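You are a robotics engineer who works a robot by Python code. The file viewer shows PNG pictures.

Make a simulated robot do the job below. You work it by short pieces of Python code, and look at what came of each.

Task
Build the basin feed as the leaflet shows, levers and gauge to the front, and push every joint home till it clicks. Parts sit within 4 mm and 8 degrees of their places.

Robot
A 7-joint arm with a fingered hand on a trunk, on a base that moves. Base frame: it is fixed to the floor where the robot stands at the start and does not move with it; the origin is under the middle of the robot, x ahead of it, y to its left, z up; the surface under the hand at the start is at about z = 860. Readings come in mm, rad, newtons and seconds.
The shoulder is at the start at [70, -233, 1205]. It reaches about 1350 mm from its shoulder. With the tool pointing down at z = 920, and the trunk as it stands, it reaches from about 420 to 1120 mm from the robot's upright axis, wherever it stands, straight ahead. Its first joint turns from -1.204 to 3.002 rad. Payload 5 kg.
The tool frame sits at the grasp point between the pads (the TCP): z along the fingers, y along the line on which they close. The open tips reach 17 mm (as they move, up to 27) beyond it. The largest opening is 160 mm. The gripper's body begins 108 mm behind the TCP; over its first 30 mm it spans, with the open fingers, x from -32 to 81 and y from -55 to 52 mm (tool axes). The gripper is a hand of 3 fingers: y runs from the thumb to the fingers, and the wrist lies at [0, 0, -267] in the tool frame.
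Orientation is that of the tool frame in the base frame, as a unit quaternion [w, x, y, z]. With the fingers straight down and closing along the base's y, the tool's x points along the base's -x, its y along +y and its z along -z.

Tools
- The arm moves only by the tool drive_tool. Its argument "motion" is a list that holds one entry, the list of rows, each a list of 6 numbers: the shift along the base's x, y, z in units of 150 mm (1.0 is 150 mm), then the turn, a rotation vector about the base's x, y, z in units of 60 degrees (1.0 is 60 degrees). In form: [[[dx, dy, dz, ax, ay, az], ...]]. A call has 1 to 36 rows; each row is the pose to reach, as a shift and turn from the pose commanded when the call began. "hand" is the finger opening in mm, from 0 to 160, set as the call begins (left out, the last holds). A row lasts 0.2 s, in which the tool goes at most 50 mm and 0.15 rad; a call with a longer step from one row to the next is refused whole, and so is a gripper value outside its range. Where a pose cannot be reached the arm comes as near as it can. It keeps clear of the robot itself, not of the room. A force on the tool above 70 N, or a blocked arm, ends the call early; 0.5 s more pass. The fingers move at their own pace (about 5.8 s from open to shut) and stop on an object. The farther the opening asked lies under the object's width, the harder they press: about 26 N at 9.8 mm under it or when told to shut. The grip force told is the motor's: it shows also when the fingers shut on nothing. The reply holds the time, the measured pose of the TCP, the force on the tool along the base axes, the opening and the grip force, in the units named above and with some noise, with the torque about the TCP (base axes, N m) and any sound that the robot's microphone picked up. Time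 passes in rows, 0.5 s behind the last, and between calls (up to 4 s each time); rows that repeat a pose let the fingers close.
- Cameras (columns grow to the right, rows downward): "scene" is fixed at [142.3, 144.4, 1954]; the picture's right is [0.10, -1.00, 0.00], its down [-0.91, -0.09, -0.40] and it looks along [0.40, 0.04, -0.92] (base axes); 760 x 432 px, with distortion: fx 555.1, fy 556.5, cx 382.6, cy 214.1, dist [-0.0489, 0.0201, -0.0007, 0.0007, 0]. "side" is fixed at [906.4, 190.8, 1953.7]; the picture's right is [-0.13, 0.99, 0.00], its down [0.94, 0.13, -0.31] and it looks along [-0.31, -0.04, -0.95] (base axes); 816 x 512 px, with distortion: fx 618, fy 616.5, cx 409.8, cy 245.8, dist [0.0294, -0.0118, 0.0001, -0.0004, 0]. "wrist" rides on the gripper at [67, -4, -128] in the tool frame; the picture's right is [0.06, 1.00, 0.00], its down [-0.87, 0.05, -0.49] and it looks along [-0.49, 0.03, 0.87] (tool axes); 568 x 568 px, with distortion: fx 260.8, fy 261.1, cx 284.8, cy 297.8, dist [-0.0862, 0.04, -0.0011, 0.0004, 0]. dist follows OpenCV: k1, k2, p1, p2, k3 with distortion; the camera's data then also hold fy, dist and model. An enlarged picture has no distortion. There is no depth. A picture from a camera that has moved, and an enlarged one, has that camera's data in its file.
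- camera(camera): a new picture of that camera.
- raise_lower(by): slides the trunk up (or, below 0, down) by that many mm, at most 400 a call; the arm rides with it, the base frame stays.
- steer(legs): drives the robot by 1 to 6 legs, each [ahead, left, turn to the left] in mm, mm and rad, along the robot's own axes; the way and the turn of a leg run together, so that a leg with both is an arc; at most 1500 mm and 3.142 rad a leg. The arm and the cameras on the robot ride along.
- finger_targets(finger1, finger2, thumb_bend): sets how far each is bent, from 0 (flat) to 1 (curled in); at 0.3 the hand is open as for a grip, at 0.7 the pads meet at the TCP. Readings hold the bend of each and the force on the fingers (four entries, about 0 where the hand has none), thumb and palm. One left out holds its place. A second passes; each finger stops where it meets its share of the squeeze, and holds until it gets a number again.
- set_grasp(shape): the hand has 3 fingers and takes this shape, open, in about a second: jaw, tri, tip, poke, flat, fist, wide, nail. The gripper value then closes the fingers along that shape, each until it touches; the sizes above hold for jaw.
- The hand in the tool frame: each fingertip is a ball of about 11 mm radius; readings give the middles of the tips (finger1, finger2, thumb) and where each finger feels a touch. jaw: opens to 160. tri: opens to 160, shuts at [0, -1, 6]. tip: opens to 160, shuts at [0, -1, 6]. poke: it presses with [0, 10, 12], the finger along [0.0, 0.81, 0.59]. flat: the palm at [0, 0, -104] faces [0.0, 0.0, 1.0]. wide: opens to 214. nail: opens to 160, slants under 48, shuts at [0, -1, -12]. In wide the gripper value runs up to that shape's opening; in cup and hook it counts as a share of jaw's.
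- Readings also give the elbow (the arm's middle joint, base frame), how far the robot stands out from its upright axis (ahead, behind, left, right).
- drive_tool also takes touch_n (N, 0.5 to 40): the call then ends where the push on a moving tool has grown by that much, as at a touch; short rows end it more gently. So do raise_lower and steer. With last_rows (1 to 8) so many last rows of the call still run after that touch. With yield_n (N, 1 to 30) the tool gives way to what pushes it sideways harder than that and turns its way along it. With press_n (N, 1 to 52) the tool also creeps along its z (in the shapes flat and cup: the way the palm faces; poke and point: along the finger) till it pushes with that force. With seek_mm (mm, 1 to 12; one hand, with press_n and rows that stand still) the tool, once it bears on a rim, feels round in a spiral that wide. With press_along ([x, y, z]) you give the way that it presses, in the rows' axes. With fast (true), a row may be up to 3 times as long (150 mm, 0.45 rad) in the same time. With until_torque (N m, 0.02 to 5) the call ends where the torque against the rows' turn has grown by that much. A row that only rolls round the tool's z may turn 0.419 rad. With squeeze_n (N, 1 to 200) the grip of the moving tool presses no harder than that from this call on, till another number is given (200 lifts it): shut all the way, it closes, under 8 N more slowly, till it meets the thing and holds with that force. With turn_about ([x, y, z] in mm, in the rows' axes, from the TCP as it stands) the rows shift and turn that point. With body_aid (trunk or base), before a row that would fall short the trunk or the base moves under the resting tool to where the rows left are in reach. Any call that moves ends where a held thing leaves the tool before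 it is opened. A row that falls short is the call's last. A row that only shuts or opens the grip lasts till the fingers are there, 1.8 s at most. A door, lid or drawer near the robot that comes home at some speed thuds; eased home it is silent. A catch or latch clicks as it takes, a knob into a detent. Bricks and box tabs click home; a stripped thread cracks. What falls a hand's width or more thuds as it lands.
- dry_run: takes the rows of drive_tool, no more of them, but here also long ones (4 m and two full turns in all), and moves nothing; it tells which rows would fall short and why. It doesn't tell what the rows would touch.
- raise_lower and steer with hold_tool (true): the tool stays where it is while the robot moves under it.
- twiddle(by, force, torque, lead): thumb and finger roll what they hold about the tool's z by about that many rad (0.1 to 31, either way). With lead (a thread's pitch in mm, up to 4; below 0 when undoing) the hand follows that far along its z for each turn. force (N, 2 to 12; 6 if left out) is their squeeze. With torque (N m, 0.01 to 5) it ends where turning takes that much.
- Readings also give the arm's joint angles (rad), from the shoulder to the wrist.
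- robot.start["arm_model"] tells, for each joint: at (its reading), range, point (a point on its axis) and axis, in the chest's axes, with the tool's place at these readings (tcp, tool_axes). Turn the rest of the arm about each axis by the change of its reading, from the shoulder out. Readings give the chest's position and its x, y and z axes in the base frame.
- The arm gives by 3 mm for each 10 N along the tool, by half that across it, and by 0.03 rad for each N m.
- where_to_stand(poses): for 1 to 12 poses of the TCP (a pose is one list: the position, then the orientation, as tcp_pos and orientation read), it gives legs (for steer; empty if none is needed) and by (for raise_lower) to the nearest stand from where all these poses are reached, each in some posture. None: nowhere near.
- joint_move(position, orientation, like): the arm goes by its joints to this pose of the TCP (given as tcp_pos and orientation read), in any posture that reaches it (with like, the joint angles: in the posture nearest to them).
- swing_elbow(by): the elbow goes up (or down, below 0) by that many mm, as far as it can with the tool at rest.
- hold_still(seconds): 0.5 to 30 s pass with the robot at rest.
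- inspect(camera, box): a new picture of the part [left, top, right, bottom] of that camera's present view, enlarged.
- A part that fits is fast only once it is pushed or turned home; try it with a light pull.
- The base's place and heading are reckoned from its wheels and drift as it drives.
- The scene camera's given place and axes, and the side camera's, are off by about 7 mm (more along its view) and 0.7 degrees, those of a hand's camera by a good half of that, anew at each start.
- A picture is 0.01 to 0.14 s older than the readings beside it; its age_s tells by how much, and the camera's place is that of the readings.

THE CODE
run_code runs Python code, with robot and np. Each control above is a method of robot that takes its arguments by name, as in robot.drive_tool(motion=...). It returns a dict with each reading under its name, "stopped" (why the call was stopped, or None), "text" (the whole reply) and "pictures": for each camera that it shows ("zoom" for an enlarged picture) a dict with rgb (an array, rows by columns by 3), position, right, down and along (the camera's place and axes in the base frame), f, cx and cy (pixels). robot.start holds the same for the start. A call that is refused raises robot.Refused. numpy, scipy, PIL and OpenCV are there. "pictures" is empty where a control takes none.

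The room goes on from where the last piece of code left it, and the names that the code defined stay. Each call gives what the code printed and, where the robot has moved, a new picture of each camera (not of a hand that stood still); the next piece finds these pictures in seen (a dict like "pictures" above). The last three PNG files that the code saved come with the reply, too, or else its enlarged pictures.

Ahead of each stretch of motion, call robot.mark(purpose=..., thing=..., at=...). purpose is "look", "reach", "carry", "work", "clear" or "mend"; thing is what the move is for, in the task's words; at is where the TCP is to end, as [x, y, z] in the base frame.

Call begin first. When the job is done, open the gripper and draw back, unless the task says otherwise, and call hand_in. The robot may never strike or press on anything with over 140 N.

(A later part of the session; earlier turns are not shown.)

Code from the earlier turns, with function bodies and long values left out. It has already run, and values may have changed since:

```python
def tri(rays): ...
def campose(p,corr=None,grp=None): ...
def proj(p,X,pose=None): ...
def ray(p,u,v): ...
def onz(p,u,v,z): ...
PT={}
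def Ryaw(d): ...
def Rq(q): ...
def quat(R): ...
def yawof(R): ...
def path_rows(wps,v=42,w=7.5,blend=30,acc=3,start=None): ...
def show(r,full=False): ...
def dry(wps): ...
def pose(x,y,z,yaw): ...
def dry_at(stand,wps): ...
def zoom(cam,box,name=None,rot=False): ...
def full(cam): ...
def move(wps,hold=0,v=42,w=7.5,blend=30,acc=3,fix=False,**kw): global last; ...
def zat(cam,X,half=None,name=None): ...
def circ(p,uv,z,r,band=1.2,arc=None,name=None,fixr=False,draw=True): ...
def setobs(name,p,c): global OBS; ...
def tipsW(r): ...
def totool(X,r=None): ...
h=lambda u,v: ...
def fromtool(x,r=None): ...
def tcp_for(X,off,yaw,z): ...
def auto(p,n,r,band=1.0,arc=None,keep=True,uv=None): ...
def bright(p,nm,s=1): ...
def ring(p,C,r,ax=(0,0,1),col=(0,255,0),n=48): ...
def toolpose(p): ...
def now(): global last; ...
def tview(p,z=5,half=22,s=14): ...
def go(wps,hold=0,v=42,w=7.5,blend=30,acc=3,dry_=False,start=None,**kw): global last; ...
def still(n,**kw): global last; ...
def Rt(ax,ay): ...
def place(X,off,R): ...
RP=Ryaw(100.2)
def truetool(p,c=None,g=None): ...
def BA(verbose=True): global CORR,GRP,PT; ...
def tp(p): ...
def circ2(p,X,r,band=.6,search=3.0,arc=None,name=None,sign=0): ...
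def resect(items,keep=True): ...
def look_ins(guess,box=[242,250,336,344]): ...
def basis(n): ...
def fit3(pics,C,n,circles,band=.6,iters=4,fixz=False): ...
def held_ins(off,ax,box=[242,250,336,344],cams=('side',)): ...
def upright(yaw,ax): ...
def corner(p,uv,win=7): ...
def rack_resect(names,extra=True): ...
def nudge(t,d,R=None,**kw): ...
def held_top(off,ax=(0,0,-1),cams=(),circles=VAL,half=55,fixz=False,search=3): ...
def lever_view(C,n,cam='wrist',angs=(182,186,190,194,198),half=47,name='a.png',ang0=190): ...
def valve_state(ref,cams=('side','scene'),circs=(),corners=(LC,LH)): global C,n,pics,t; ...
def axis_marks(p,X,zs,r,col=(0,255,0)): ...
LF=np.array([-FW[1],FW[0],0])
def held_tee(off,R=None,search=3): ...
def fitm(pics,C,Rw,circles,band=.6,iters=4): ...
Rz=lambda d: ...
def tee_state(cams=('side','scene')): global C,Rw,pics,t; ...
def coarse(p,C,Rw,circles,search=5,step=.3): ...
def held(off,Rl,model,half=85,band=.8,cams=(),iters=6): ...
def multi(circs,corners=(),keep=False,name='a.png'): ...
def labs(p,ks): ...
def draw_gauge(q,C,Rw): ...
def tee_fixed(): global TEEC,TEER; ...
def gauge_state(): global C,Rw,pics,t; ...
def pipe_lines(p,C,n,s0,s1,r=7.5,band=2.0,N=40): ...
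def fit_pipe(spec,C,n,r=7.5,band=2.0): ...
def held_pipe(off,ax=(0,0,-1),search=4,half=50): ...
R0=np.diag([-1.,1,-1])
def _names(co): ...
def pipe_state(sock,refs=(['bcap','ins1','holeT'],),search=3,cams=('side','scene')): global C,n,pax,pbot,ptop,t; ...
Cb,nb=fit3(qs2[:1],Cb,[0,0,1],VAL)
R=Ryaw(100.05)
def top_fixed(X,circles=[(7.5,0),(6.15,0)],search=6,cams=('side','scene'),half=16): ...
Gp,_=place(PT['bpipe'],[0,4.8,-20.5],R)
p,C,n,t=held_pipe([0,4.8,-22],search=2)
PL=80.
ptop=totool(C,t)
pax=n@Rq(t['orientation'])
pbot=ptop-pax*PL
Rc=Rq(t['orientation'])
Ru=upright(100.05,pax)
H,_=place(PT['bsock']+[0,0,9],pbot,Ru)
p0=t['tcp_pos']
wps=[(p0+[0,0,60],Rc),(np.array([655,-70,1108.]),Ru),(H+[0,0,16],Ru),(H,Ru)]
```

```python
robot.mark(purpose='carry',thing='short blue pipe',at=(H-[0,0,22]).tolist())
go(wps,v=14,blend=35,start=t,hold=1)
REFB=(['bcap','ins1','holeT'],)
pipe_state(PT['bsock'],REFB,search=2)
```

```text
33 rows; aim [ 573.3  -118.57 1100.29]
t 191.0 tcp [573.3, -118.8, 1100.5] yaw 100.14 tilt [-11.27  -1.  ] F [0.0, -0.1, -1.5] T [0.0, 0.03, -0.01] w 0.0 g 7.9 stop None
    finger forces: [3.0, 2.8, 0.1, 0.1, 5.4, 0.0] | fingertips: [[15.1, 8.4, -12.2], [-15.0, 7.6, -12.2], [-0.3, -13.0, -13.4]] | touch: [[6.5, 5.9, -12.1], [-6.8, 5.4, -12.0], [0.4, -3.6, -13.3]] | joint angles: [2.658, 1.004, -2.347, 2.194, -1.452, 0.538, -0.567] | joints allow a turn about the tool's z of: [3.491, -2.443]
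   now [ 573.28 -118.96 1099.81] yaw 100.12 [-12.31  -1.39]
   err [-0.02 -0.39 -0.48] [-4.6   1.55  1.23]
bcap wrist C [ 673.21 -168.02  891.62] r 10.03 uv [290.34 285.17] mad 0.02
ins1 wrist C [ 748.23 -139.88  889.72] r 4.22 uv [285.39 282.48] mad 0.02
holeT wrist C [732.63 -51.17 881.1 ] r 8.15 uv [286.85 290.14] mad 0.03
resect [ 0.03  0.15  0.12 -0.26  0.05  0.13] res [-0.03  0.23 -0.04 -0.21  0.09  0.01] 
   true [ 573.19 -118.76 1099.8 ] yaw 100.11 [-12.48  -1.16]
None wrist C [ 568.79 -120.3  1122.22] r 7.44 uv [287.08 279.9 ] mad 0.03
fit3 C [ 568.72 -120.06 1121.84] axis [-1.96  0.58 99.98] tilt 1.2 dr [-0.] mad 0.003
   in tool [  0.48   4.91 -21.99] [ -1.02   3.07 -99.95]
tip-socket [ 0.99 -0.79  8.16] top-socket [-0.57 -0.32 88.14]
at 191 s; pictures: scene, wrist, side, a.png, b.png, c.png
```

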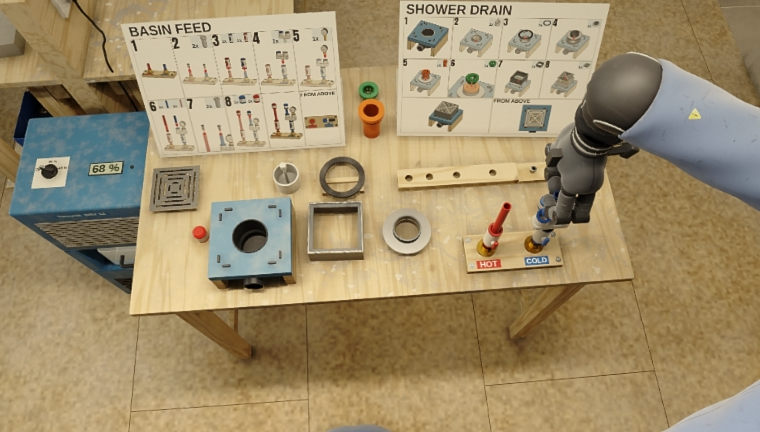

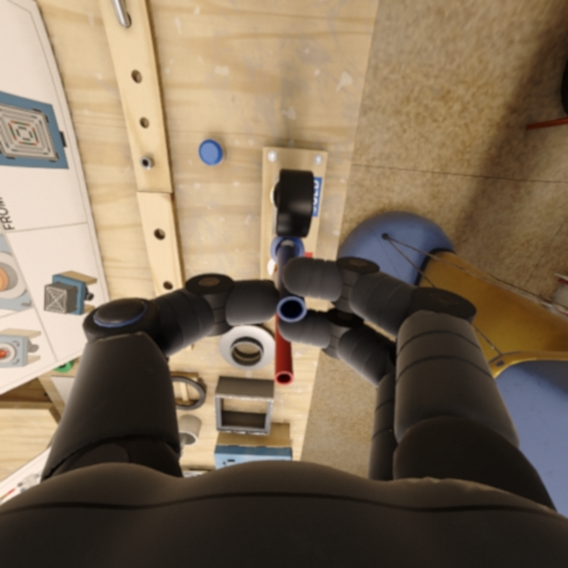

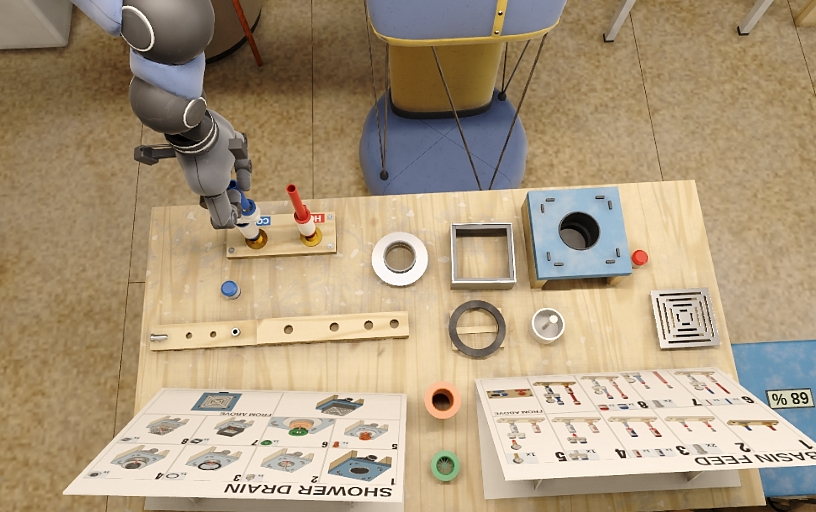

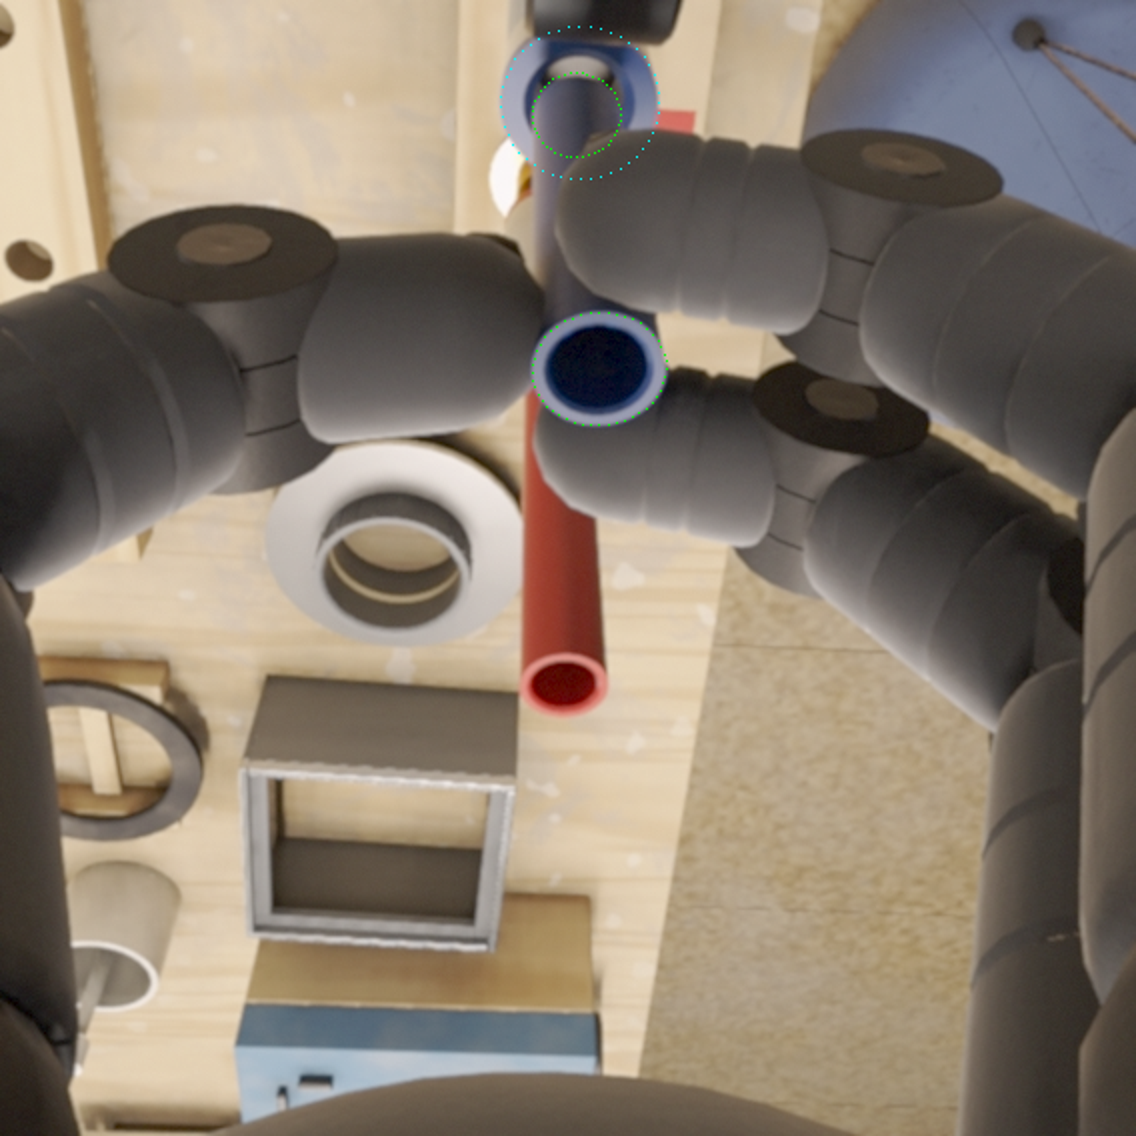

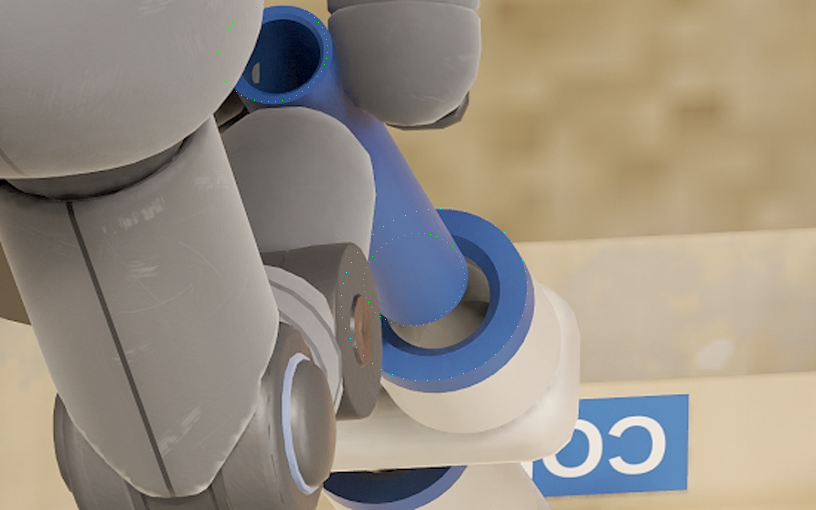

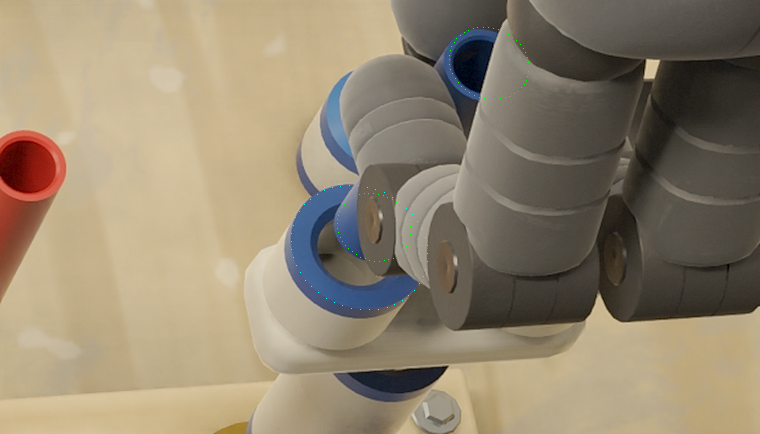

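```python
RT,rn=top_fixed(np.array([553.4,-39.7,1090.8]),search=3);print(RT-PT['hot'])
nudge(t,[-.3,.6,-21.5],v=4,touch_n=3)
pipe_state(PT['bsock'],REFB,search=2)
```

```text
None side C [ 552.63  -39.91 1090.8 ] r 7.50 uv [402.4  246.14] mad 0.02
None scene C [ 553.36  -39.64 1090.8 ] r 7.56 uv [380.81 219.97] mad 0.02
tri [ 552.97  -39.58 1091.63] [array([ 0.01, -0.11,  0.03]), array([-0.01,  0.11, -0.03])]
fit3 C [ 552.93  -39.51 1091.88] axis [-2.48 -2.41 99.94] tilt 2.0 dr [ 0.13 -0.08 -0.03 -0.01] mad 0.055
[ -3.1    1.87 157.1 ]
6 rows; aim [ 572.89 -118.16 1078.3 ]
t 192.7 tcp [575.2, -118.2, 1077.4] yaw 100.14 tilt [-11.27  -1.  ] F [-0.3, -0.3, -0.9] T [-0.01, 0.01, -0.02] w 0.0 g 8.1 stop None
    finger forces: [2.8, 2.9, 0.0, 0.1, 5.3, 0.0] | fingertips: [[15.1, 8.4, -12.2], [-15.0, 7.6, -12.2], [-0.3, -13.0, -13.4]] | touch: [[7.3, 6.3, -11.4], [-6.8, 5.1, -11.6], [-0.1, -2.0, -14.4]] | joint angles: [2.625, 1.016, -2.349, 2.208, -1.433, 0.501, -0.552] | joints allow a turn about the tool's z of: [3.491, -2.443]
   now [ 574.7 -117.9 1078.3] yaw 100.11 [-13.04  -0.13]
   err [1.81 0.26 0.01] [ 1.03  0.57 -0.05]
bcap wrist C [ 673.2  -167.74  891.62] r 10.02 uv [286.35 286.73] mad 0.02
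ins1 wrist C [ 748.2  -139.69  889.72] r 4.22 uv [280.3  281.61] mad 0.02
holeT wrist C [732.74 -50.96 881.1 ] r 8.15 uv [287.73 290.16] mad 0.03
resect [ 0.09  0.05 -0.03  0.11  0.33 -0.23] res [-0.03  0.08 -0.21 -0.13  0.32  0.08] 
   true [ 574.56 -117.92 1078.35] yaw 100.13 [-13.18  -0.27]
None wrist C [ 570.2  -119.19 1100.39] r 7.47 uv [280.53 280.31] mad 0.02
fit3 C [ 570.2  -119.17 1100.38] axis [-0.45  0.95 99.99] tilt 0.6 dr [-0.] mad 0.002
   in tool [  0.42   4.8  -21.98] [ -1.22   1.58 -99.98]
tip-socket [  1.27  -0.18 -13.31] top-socket [ 0.91  0.58 66.68]
at 193 s; pictures: scene, wrist, side, a.png, b.png, c.png
```

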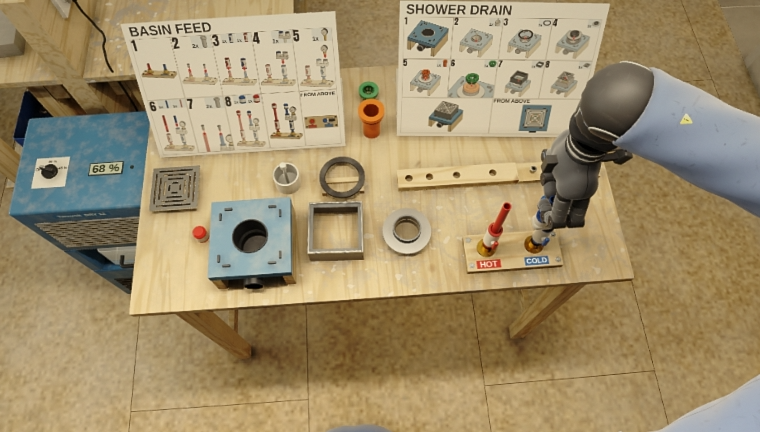

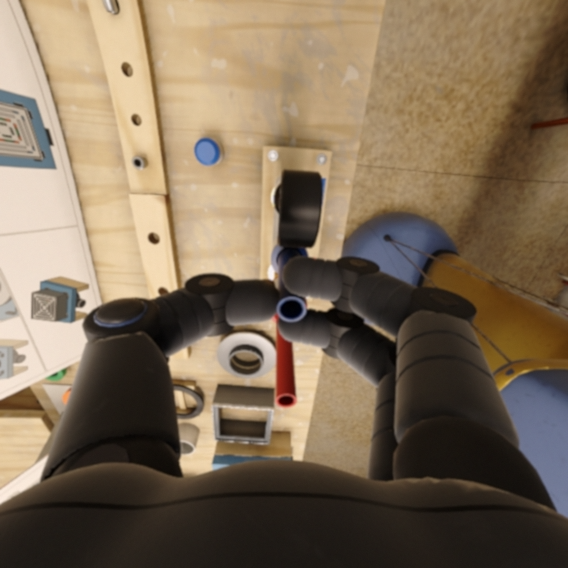

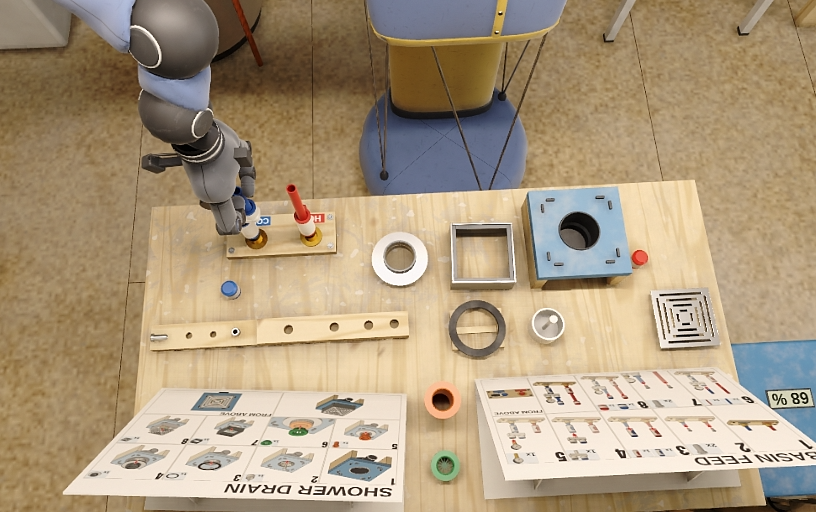

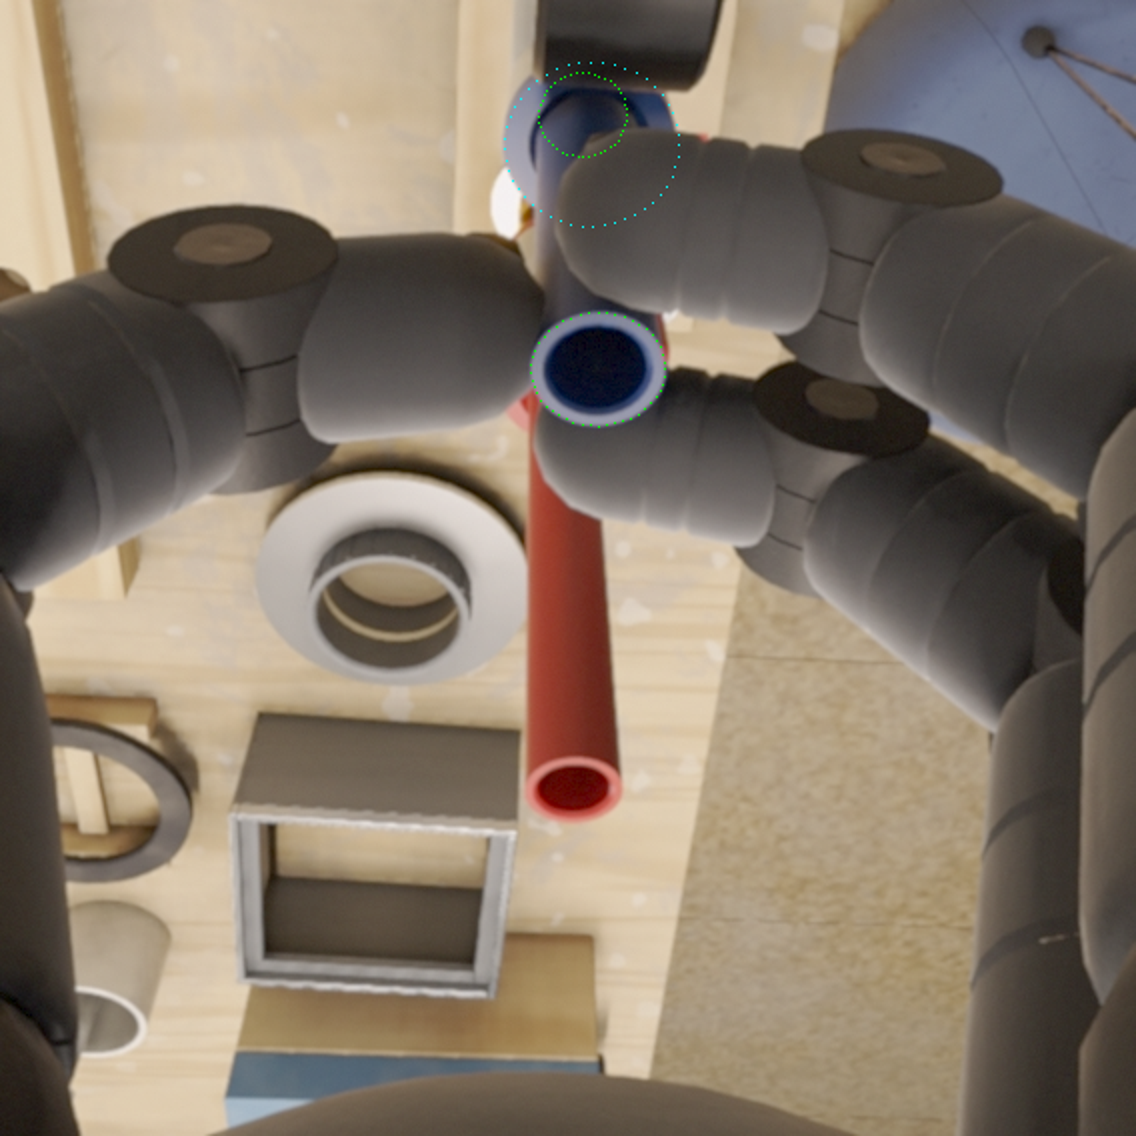

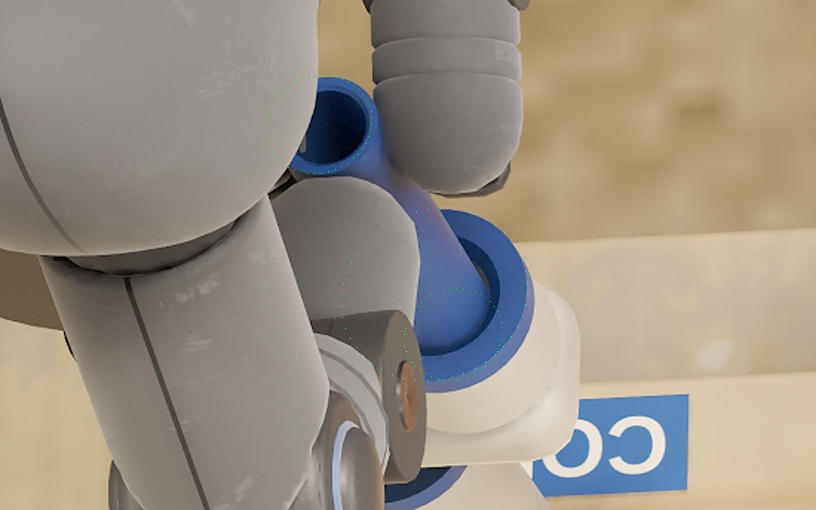

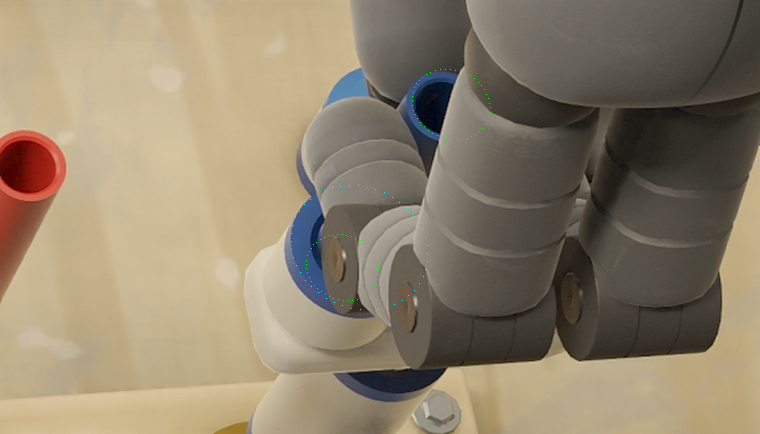

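```python
BN=PT['cold']+21*LF
xy=(BN-R@np.array([6,-.5,0]))[:2]
robot.mark(purpose='work',thing='short blue pipe',at=[xy[0],xy[1],981.5])
r=still(1,hand=44)
t=now()
if r['width']>40:
    go([(np.r_[xy,1060.],R),(np.r_[xy,997.],R)],v=11,blend=10,start=t)
t=now()
ps=[zoom('wrist',[125,130,445,450])]+[zat(c,PT['bsock']+[0,0,10],36) for c in ('side','scene')]
for q,nm in zip(ps,'abc'):
    ring(q,PT['bsock'],14,col=(0,255,255));bright(q,nm+'.png',2 if nm=='a' else 1)
```

```text
t 193.8 tcp [575.2, -118.3, 1077.5] yaw 100.14 tilt [-11.27  -1.  ] F [-0.8, 0.1, -0.5] T [0.01, 0.03, -0.01] w 48.4 g 0.0 stop None
    mean force: [-0.01, -0.05, 0.15] | finger forces: [0.1, 0.1, 0.0, 0.0, 0.0, 0.1] | fingertips: [[14.8, 33.8, -12.9], [-15.1, 33.8, -12.2], [-0.6, -34.0, -12.0]] | joint angles: [2.625, 1.016, -2.349, 2.208, -1.433, 0.501, -0.552] | joints allow a turn about the tool's z of: [3.491, -2.443]
   now [ 574.63 -117.95 1078.42] yaw 100.10 [-12.88   0.2 ]
   now [ 574.63 -117.95 1078.42] yaw 100.10 [-12.88   0.2 ]
11 rows; aim [ 568.29 -113.48  997.  ]
t 196.8 tcp [566.0, -114.4, 997.2] yaw 100.23 tilt [1.28 1.54] F [0.7, 0.2, -1.3] T [0.0, 0.0, 0.0] w 43.1 g 0.1 stop None
    finger forces: [0.0, 0.0, 0.0, 0.0, 0.0, 0.0] | fingertips: [[14.4, 33.0, -12.6], [-15.0, 33.5, -12.2], [-1.1, -33.7, -12.8]] | joint angles: [2.524, 1.047, -2.389, 2.279, -1.335, 0.351, -0.483] | joints allow a turn about the tool's z of: [3.491, -2.443]
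   now [ 567.27 -113.33  996.59] yaw 100.30 [0.99 1.65]
   err [-1.02  0.15 -0.41] [ 1.64 -0.99  4.43]
   now [ 567.27 -113.33  996.59] yaw 100.30 [0.99 1.65]
at 197 s; pictures: scene, wrist, side, a.png, b.png, c.png
```

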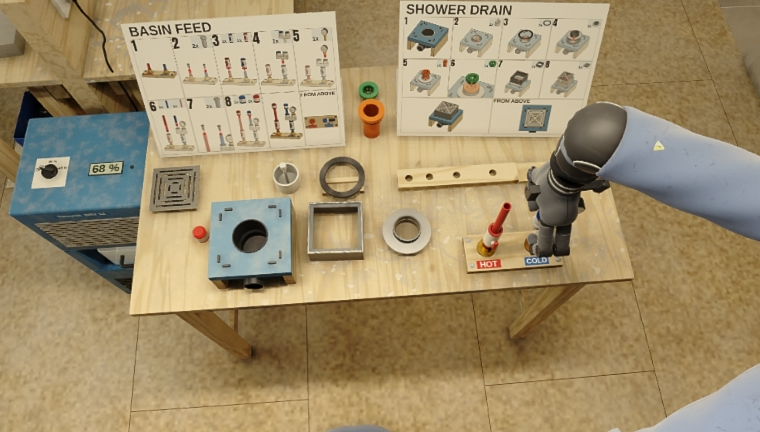

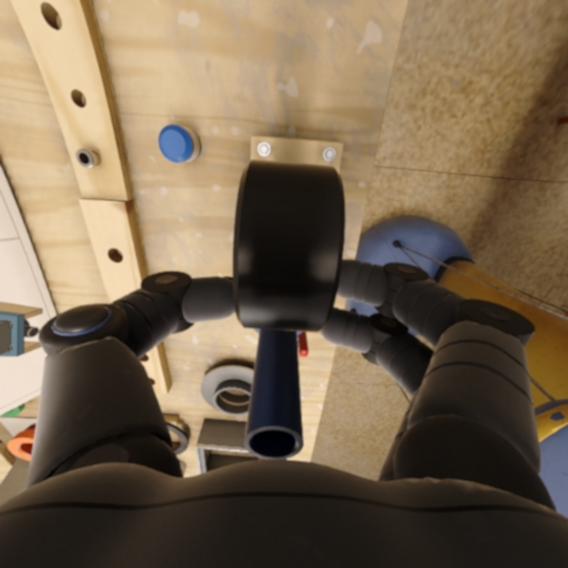

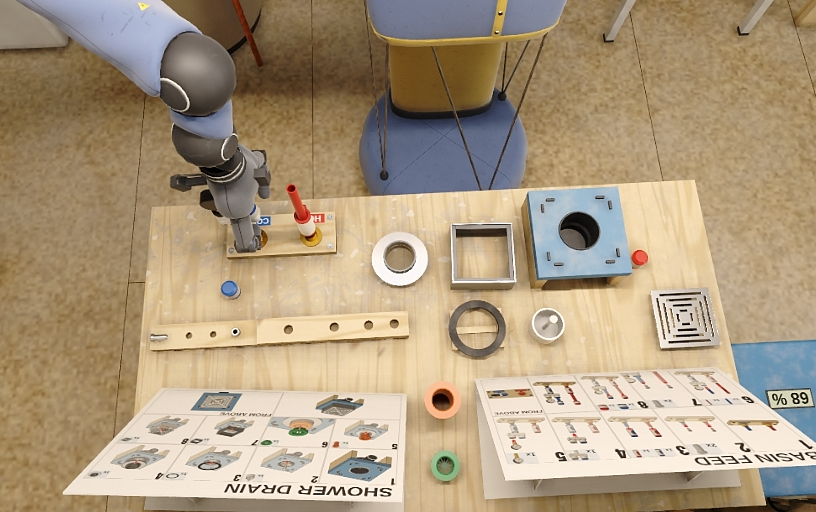

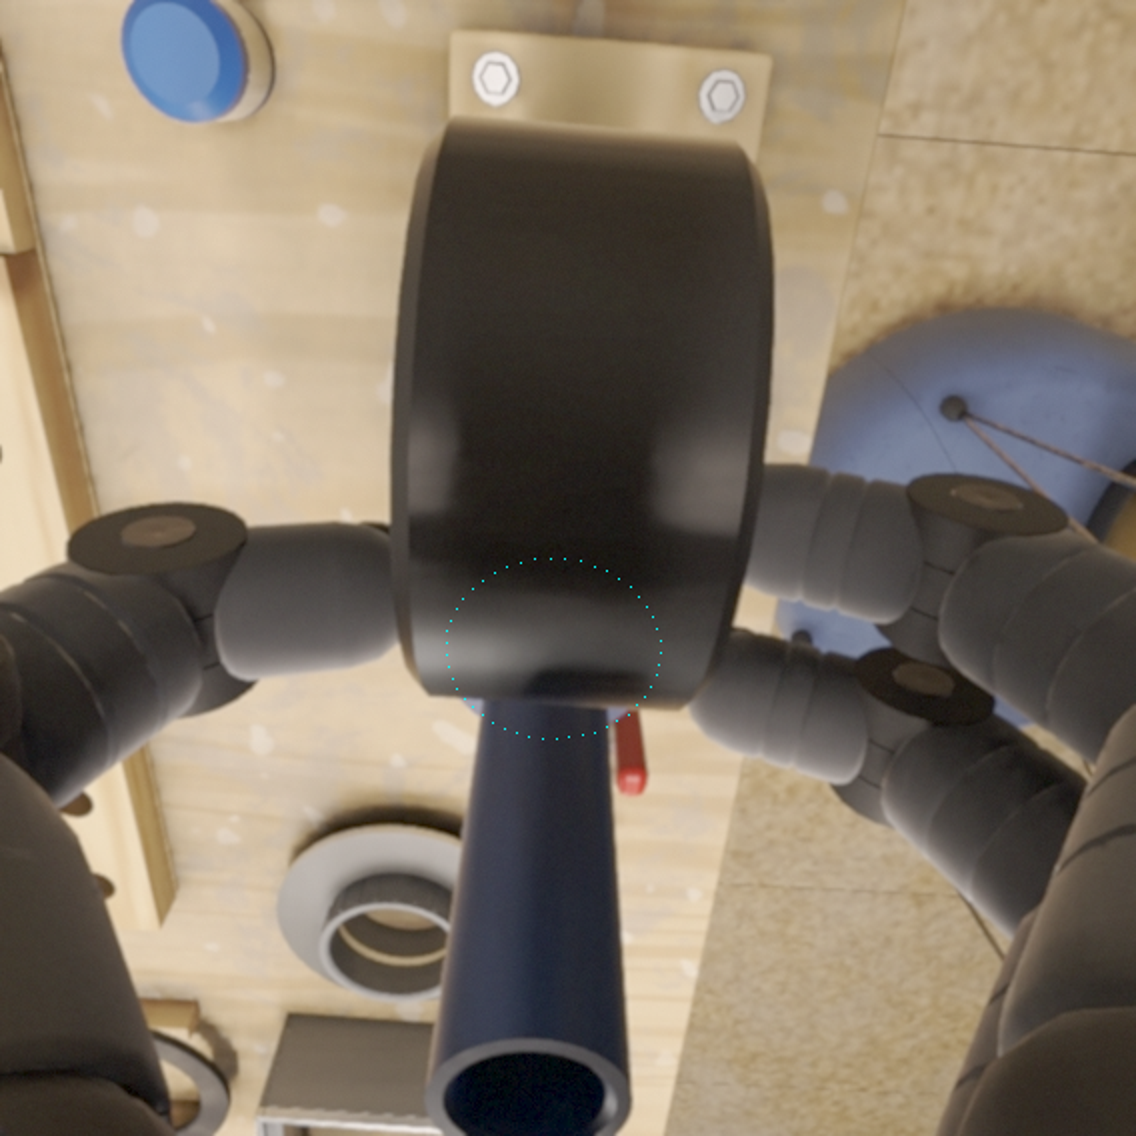

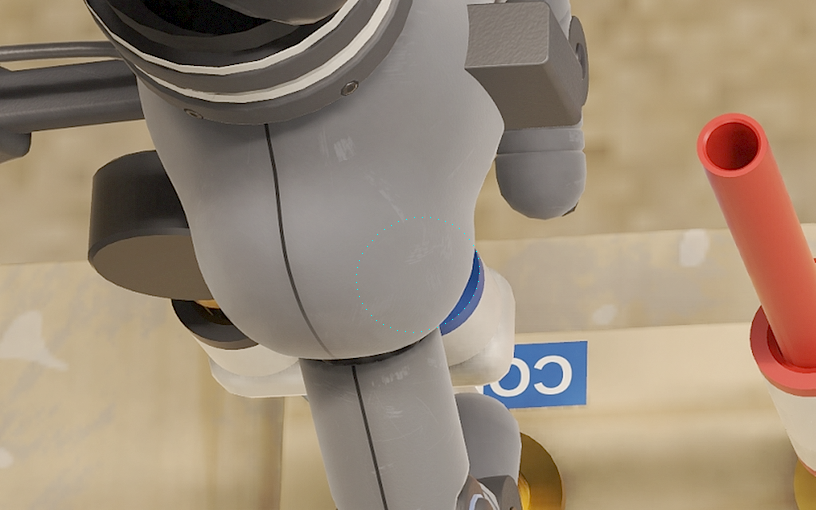

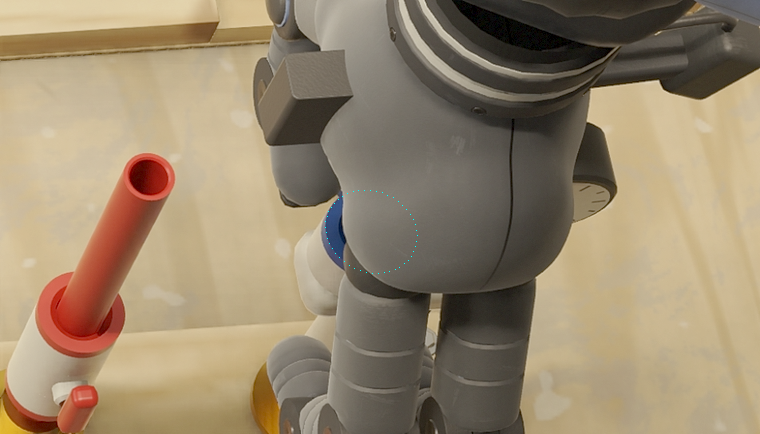

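```python
p,C,n,t=held_pipe(totool(np.r_[570.2,-119.2,1097.5],t),search=4)
print(C-BN)
r=nudge(t,[-.3,.5,975.5-t['tcp_pos'][2]],v=2.5,acc=2,touch_n=32)
t=now()
ps=[zoom('wrist',[105,130,465,490])]+[zat(c,PT['bsock']+[0,0,10],36) for c in ('side','scene')]
for q,nm in zip(ps,'abc'):
    ring(q,PT['bsock'],14,col=(0,255,255));bright(q,nm+'.png',2 if nm=='a' else 1)
```

```text
None wrist C [ 569.07 -122.83 1097.5 ] r 7.60 uv [327.9  238.75] mad 0.11
fit3 C [ 570.08 -126.42 1099.35] axis [-2.05  2.33 99.95] tilt 1.8 dr [-0.02] mad 0.096
   in tool [  13.24   -0.55 -102.78] [ -2.8    1.47 -99.95]
[  0.25  -7.13 164.59]
11 rows; aim [ 566.97 -112.83  975.5 ]
t 199.3 tcp [567.4, -112.8, 980.4] yaw 100.07 tilt [ 4.6  -3.86] F [0.2, 2.4, 14.5] T [-0.24, -0.07, 0.0] w 43.1 g 0.1 stop None
    finger forces: [0.0, 0.0, 0.0, 0.0, 0.0, 14.2] | fingertips: [[14.4, 33.0, -12.6], [-15.0, 33.5, -12.2], [-1.1, -33.7, -12.8]] | joint angles: [2.492, 1.047, -2.391, 2.281, -1.323, 0.314, -0.478] | joints allow a turn about the tool's z of: [3.491, -2.443] | heard: snap
   now [ 568.2  -111.37  980.17] yaw 100.16 [ 6.18 -3.73]
   err [1.23 1.45 4.67] [-5.36 -5.2  -2.54]
   now [ 568.2  -111.37  980.17] yaw 100.16 [ 6.18 -3.73]
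at 199 s; pictures: scene, wrist, side, a.png, b.png, c.png
```

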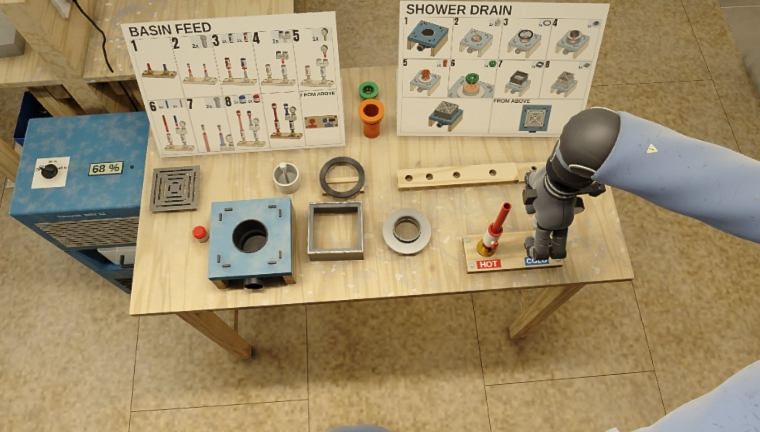

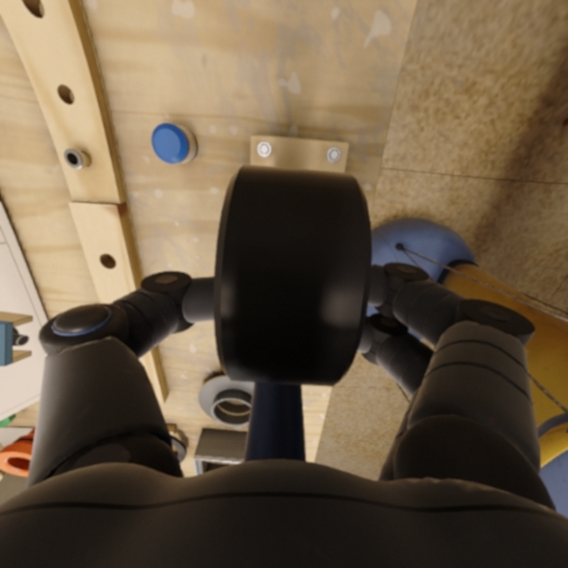

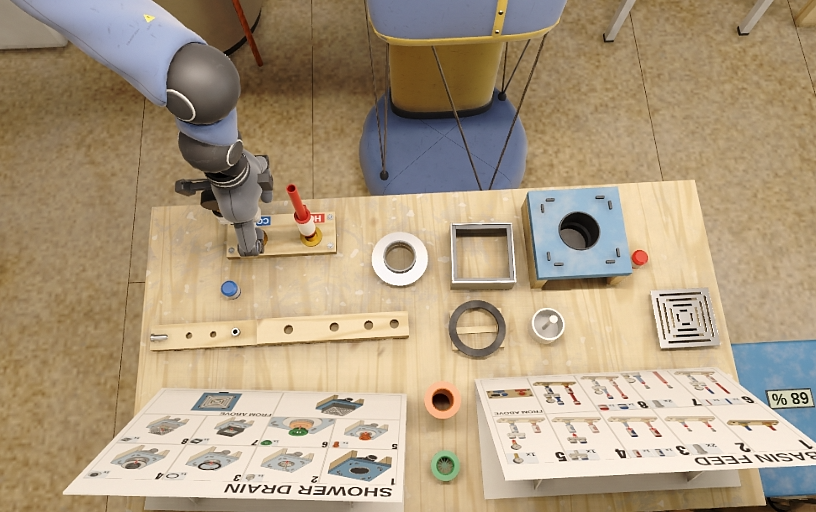

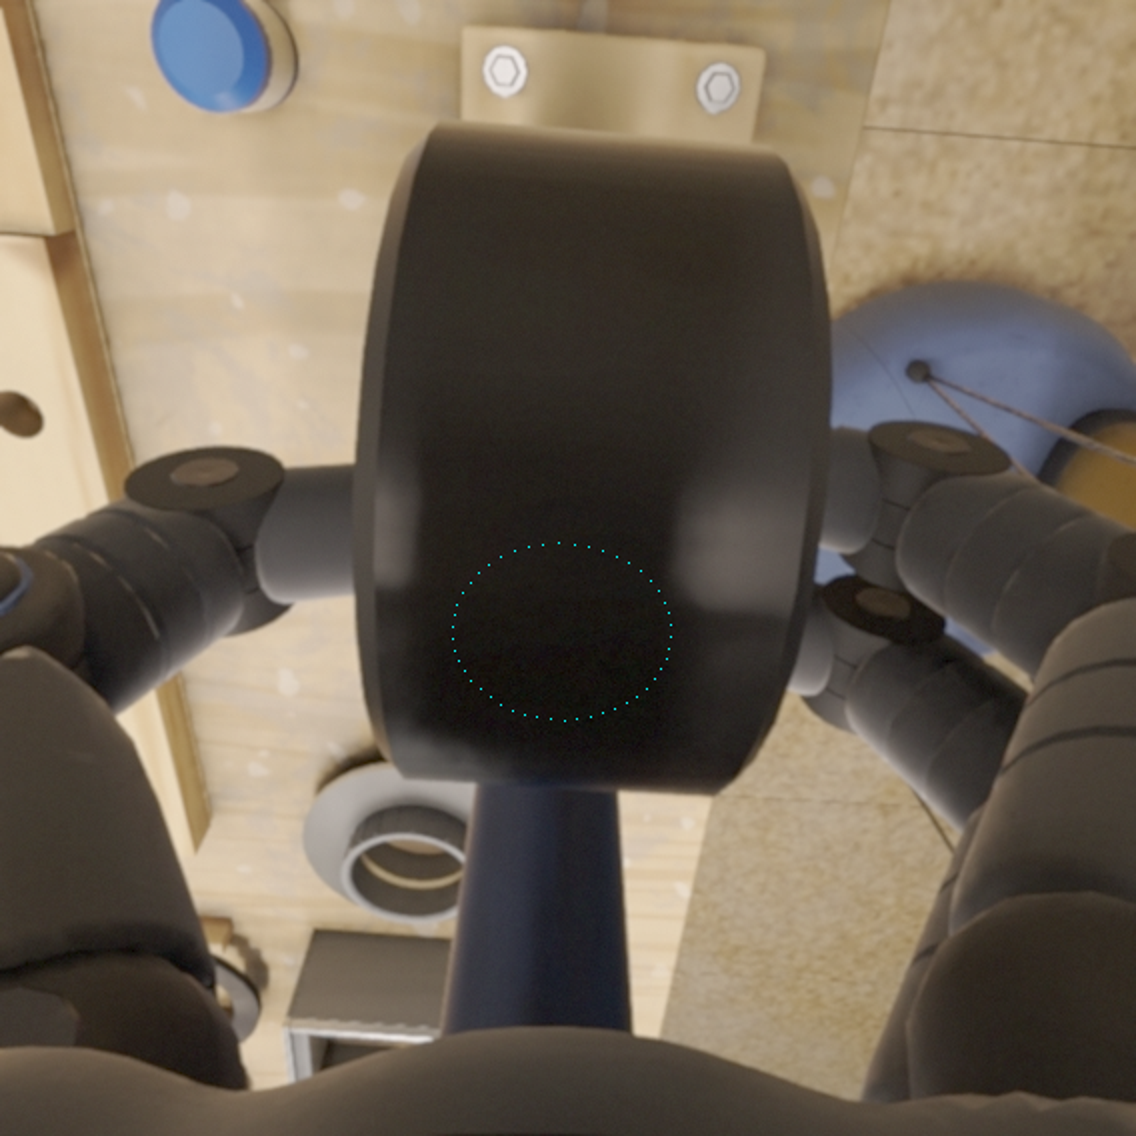

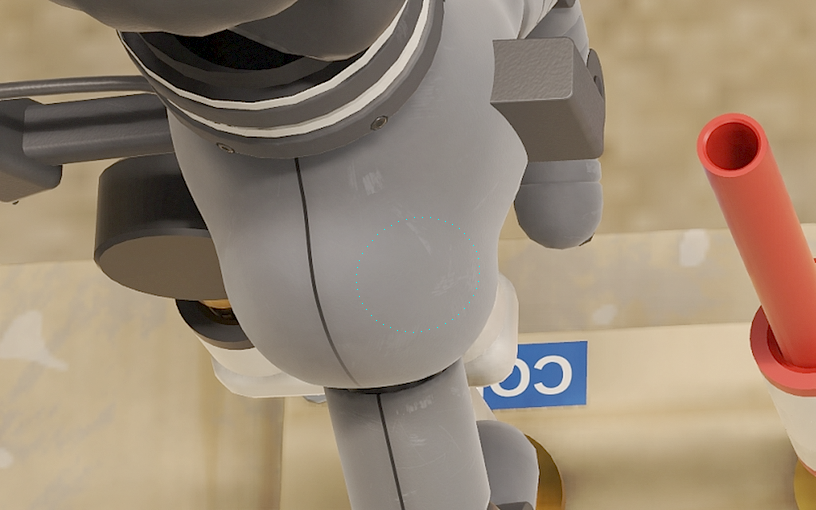

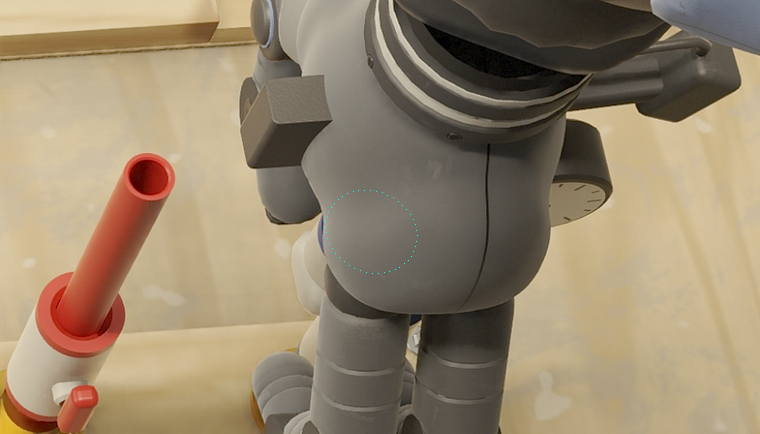

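```python
t=now()
st={'tcp_pos':t['tcp_pos']+[-.8,-1,-4.5],'orientation':t['orientation']}
H,_=place(PT['ins1'],[0,5.2,22],RP)
print(yawof(RP))
wps=[(np.r_[st['tcp_pos'][:2]+[1.5,0],1135],R),(np.r_[H[:2]+[-50,0],1100],RP),(H+[0,0,60],RP),(H,RP)]
go(wps,v=32,blend=35,dry_=True,start=st)
robot.mark(purpose='reach',thing='insert',at=place(PT['ins1'],[0,5.2,-15.2],RP)[0].tolist())
go(wps,v=32,blend=35,start=st,hold=1)
t=multi(['ins1','bcap'])
print(totool(PT['ins1'],t))
BT,bn=top_fixed(BN+[0,-2,157],search=6);print(BT-BN)
```

```text
now [ 568.2  -111.37  980.17] yaw 100.16 [ 6.18 -3.73]
100.2
18 every row is in reach
fingertips at the last pose, as now bent (base frame): [[723.0, -161.0, 924.0], [717.0, -131.0, 924.0], [786.0, -134.0, 925.0]]
19 rows; aim [ 753.21 -138.77  911.72]
t 203.5 tcp [752.0, -139.2, 911.1] yaw 99.98 tilt [-4.6   3.86] F [-0.6, -0.1, 0.1] T [-0.03, -0.03, 0.0] w 42.8 g 0.1 stop None
    finger forces: [0.1, 0.1, 0.0, 0.0, 0.1, 0.1] | fingertips: [[14.4, 33.0, -12.6], [-15.6, 31.6, -12.2], [-1.1, -33.7, -12.8]] | joint angles: [2.178, 0.932, -2.313, 1.819, -1.262, 0.279, -0.773] | joints allow a turn about the tool's z of: [3.84, -2.269]
   now [ 752.44 -138.38  910.87] yaw 100.20 [-3.29  1.76]
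   err [-0.77  0.38 -0.85] [1.76 3.29 0.  ]
ins1 wrist C [ 747.62 -139.4   889.72] r 4.27 uv [285.74 288.7 ] mad 0.02
bcap wrist C [ 671.68 -170.6   891.62] r 10.07 uv [303.59 264.98] mad 0.09
resect [-0.53 -0.63  4.84  0.47 -1.02 26.03] res [ 0.1  -1.37 -0.17  1.12] 
   true [ 752.56 -136.57  906.29] yaw 98.87 [-14.8   -1.37]
[ 2.41  4.65 16.64]
None side C [ 569.98 -118.96 1091.76] r 7.53 uv [433.73 251.91] mad 0.02
None scene C [ 569.97 -118.74 1091.76] r 7.54 uv [364.08 209.82] mad 0.02
tri [ 569.99 -118.85 1091.77] [array([ 0.01, -0.1 ,  0.03]), array([-0.01,  0.1 , -0.03])]
fit3 C [ 569.93 -118.71 1091.96] axis [ 0.99 -0.19 99.99] tilt 0.6 dr [ 0.01 -0.12  0.04  0.06] mad 0.057
[  0.09   0.59 157.19]
at 203 s; pictures: scene, wrist, side, a.png, b.png, c.png
```

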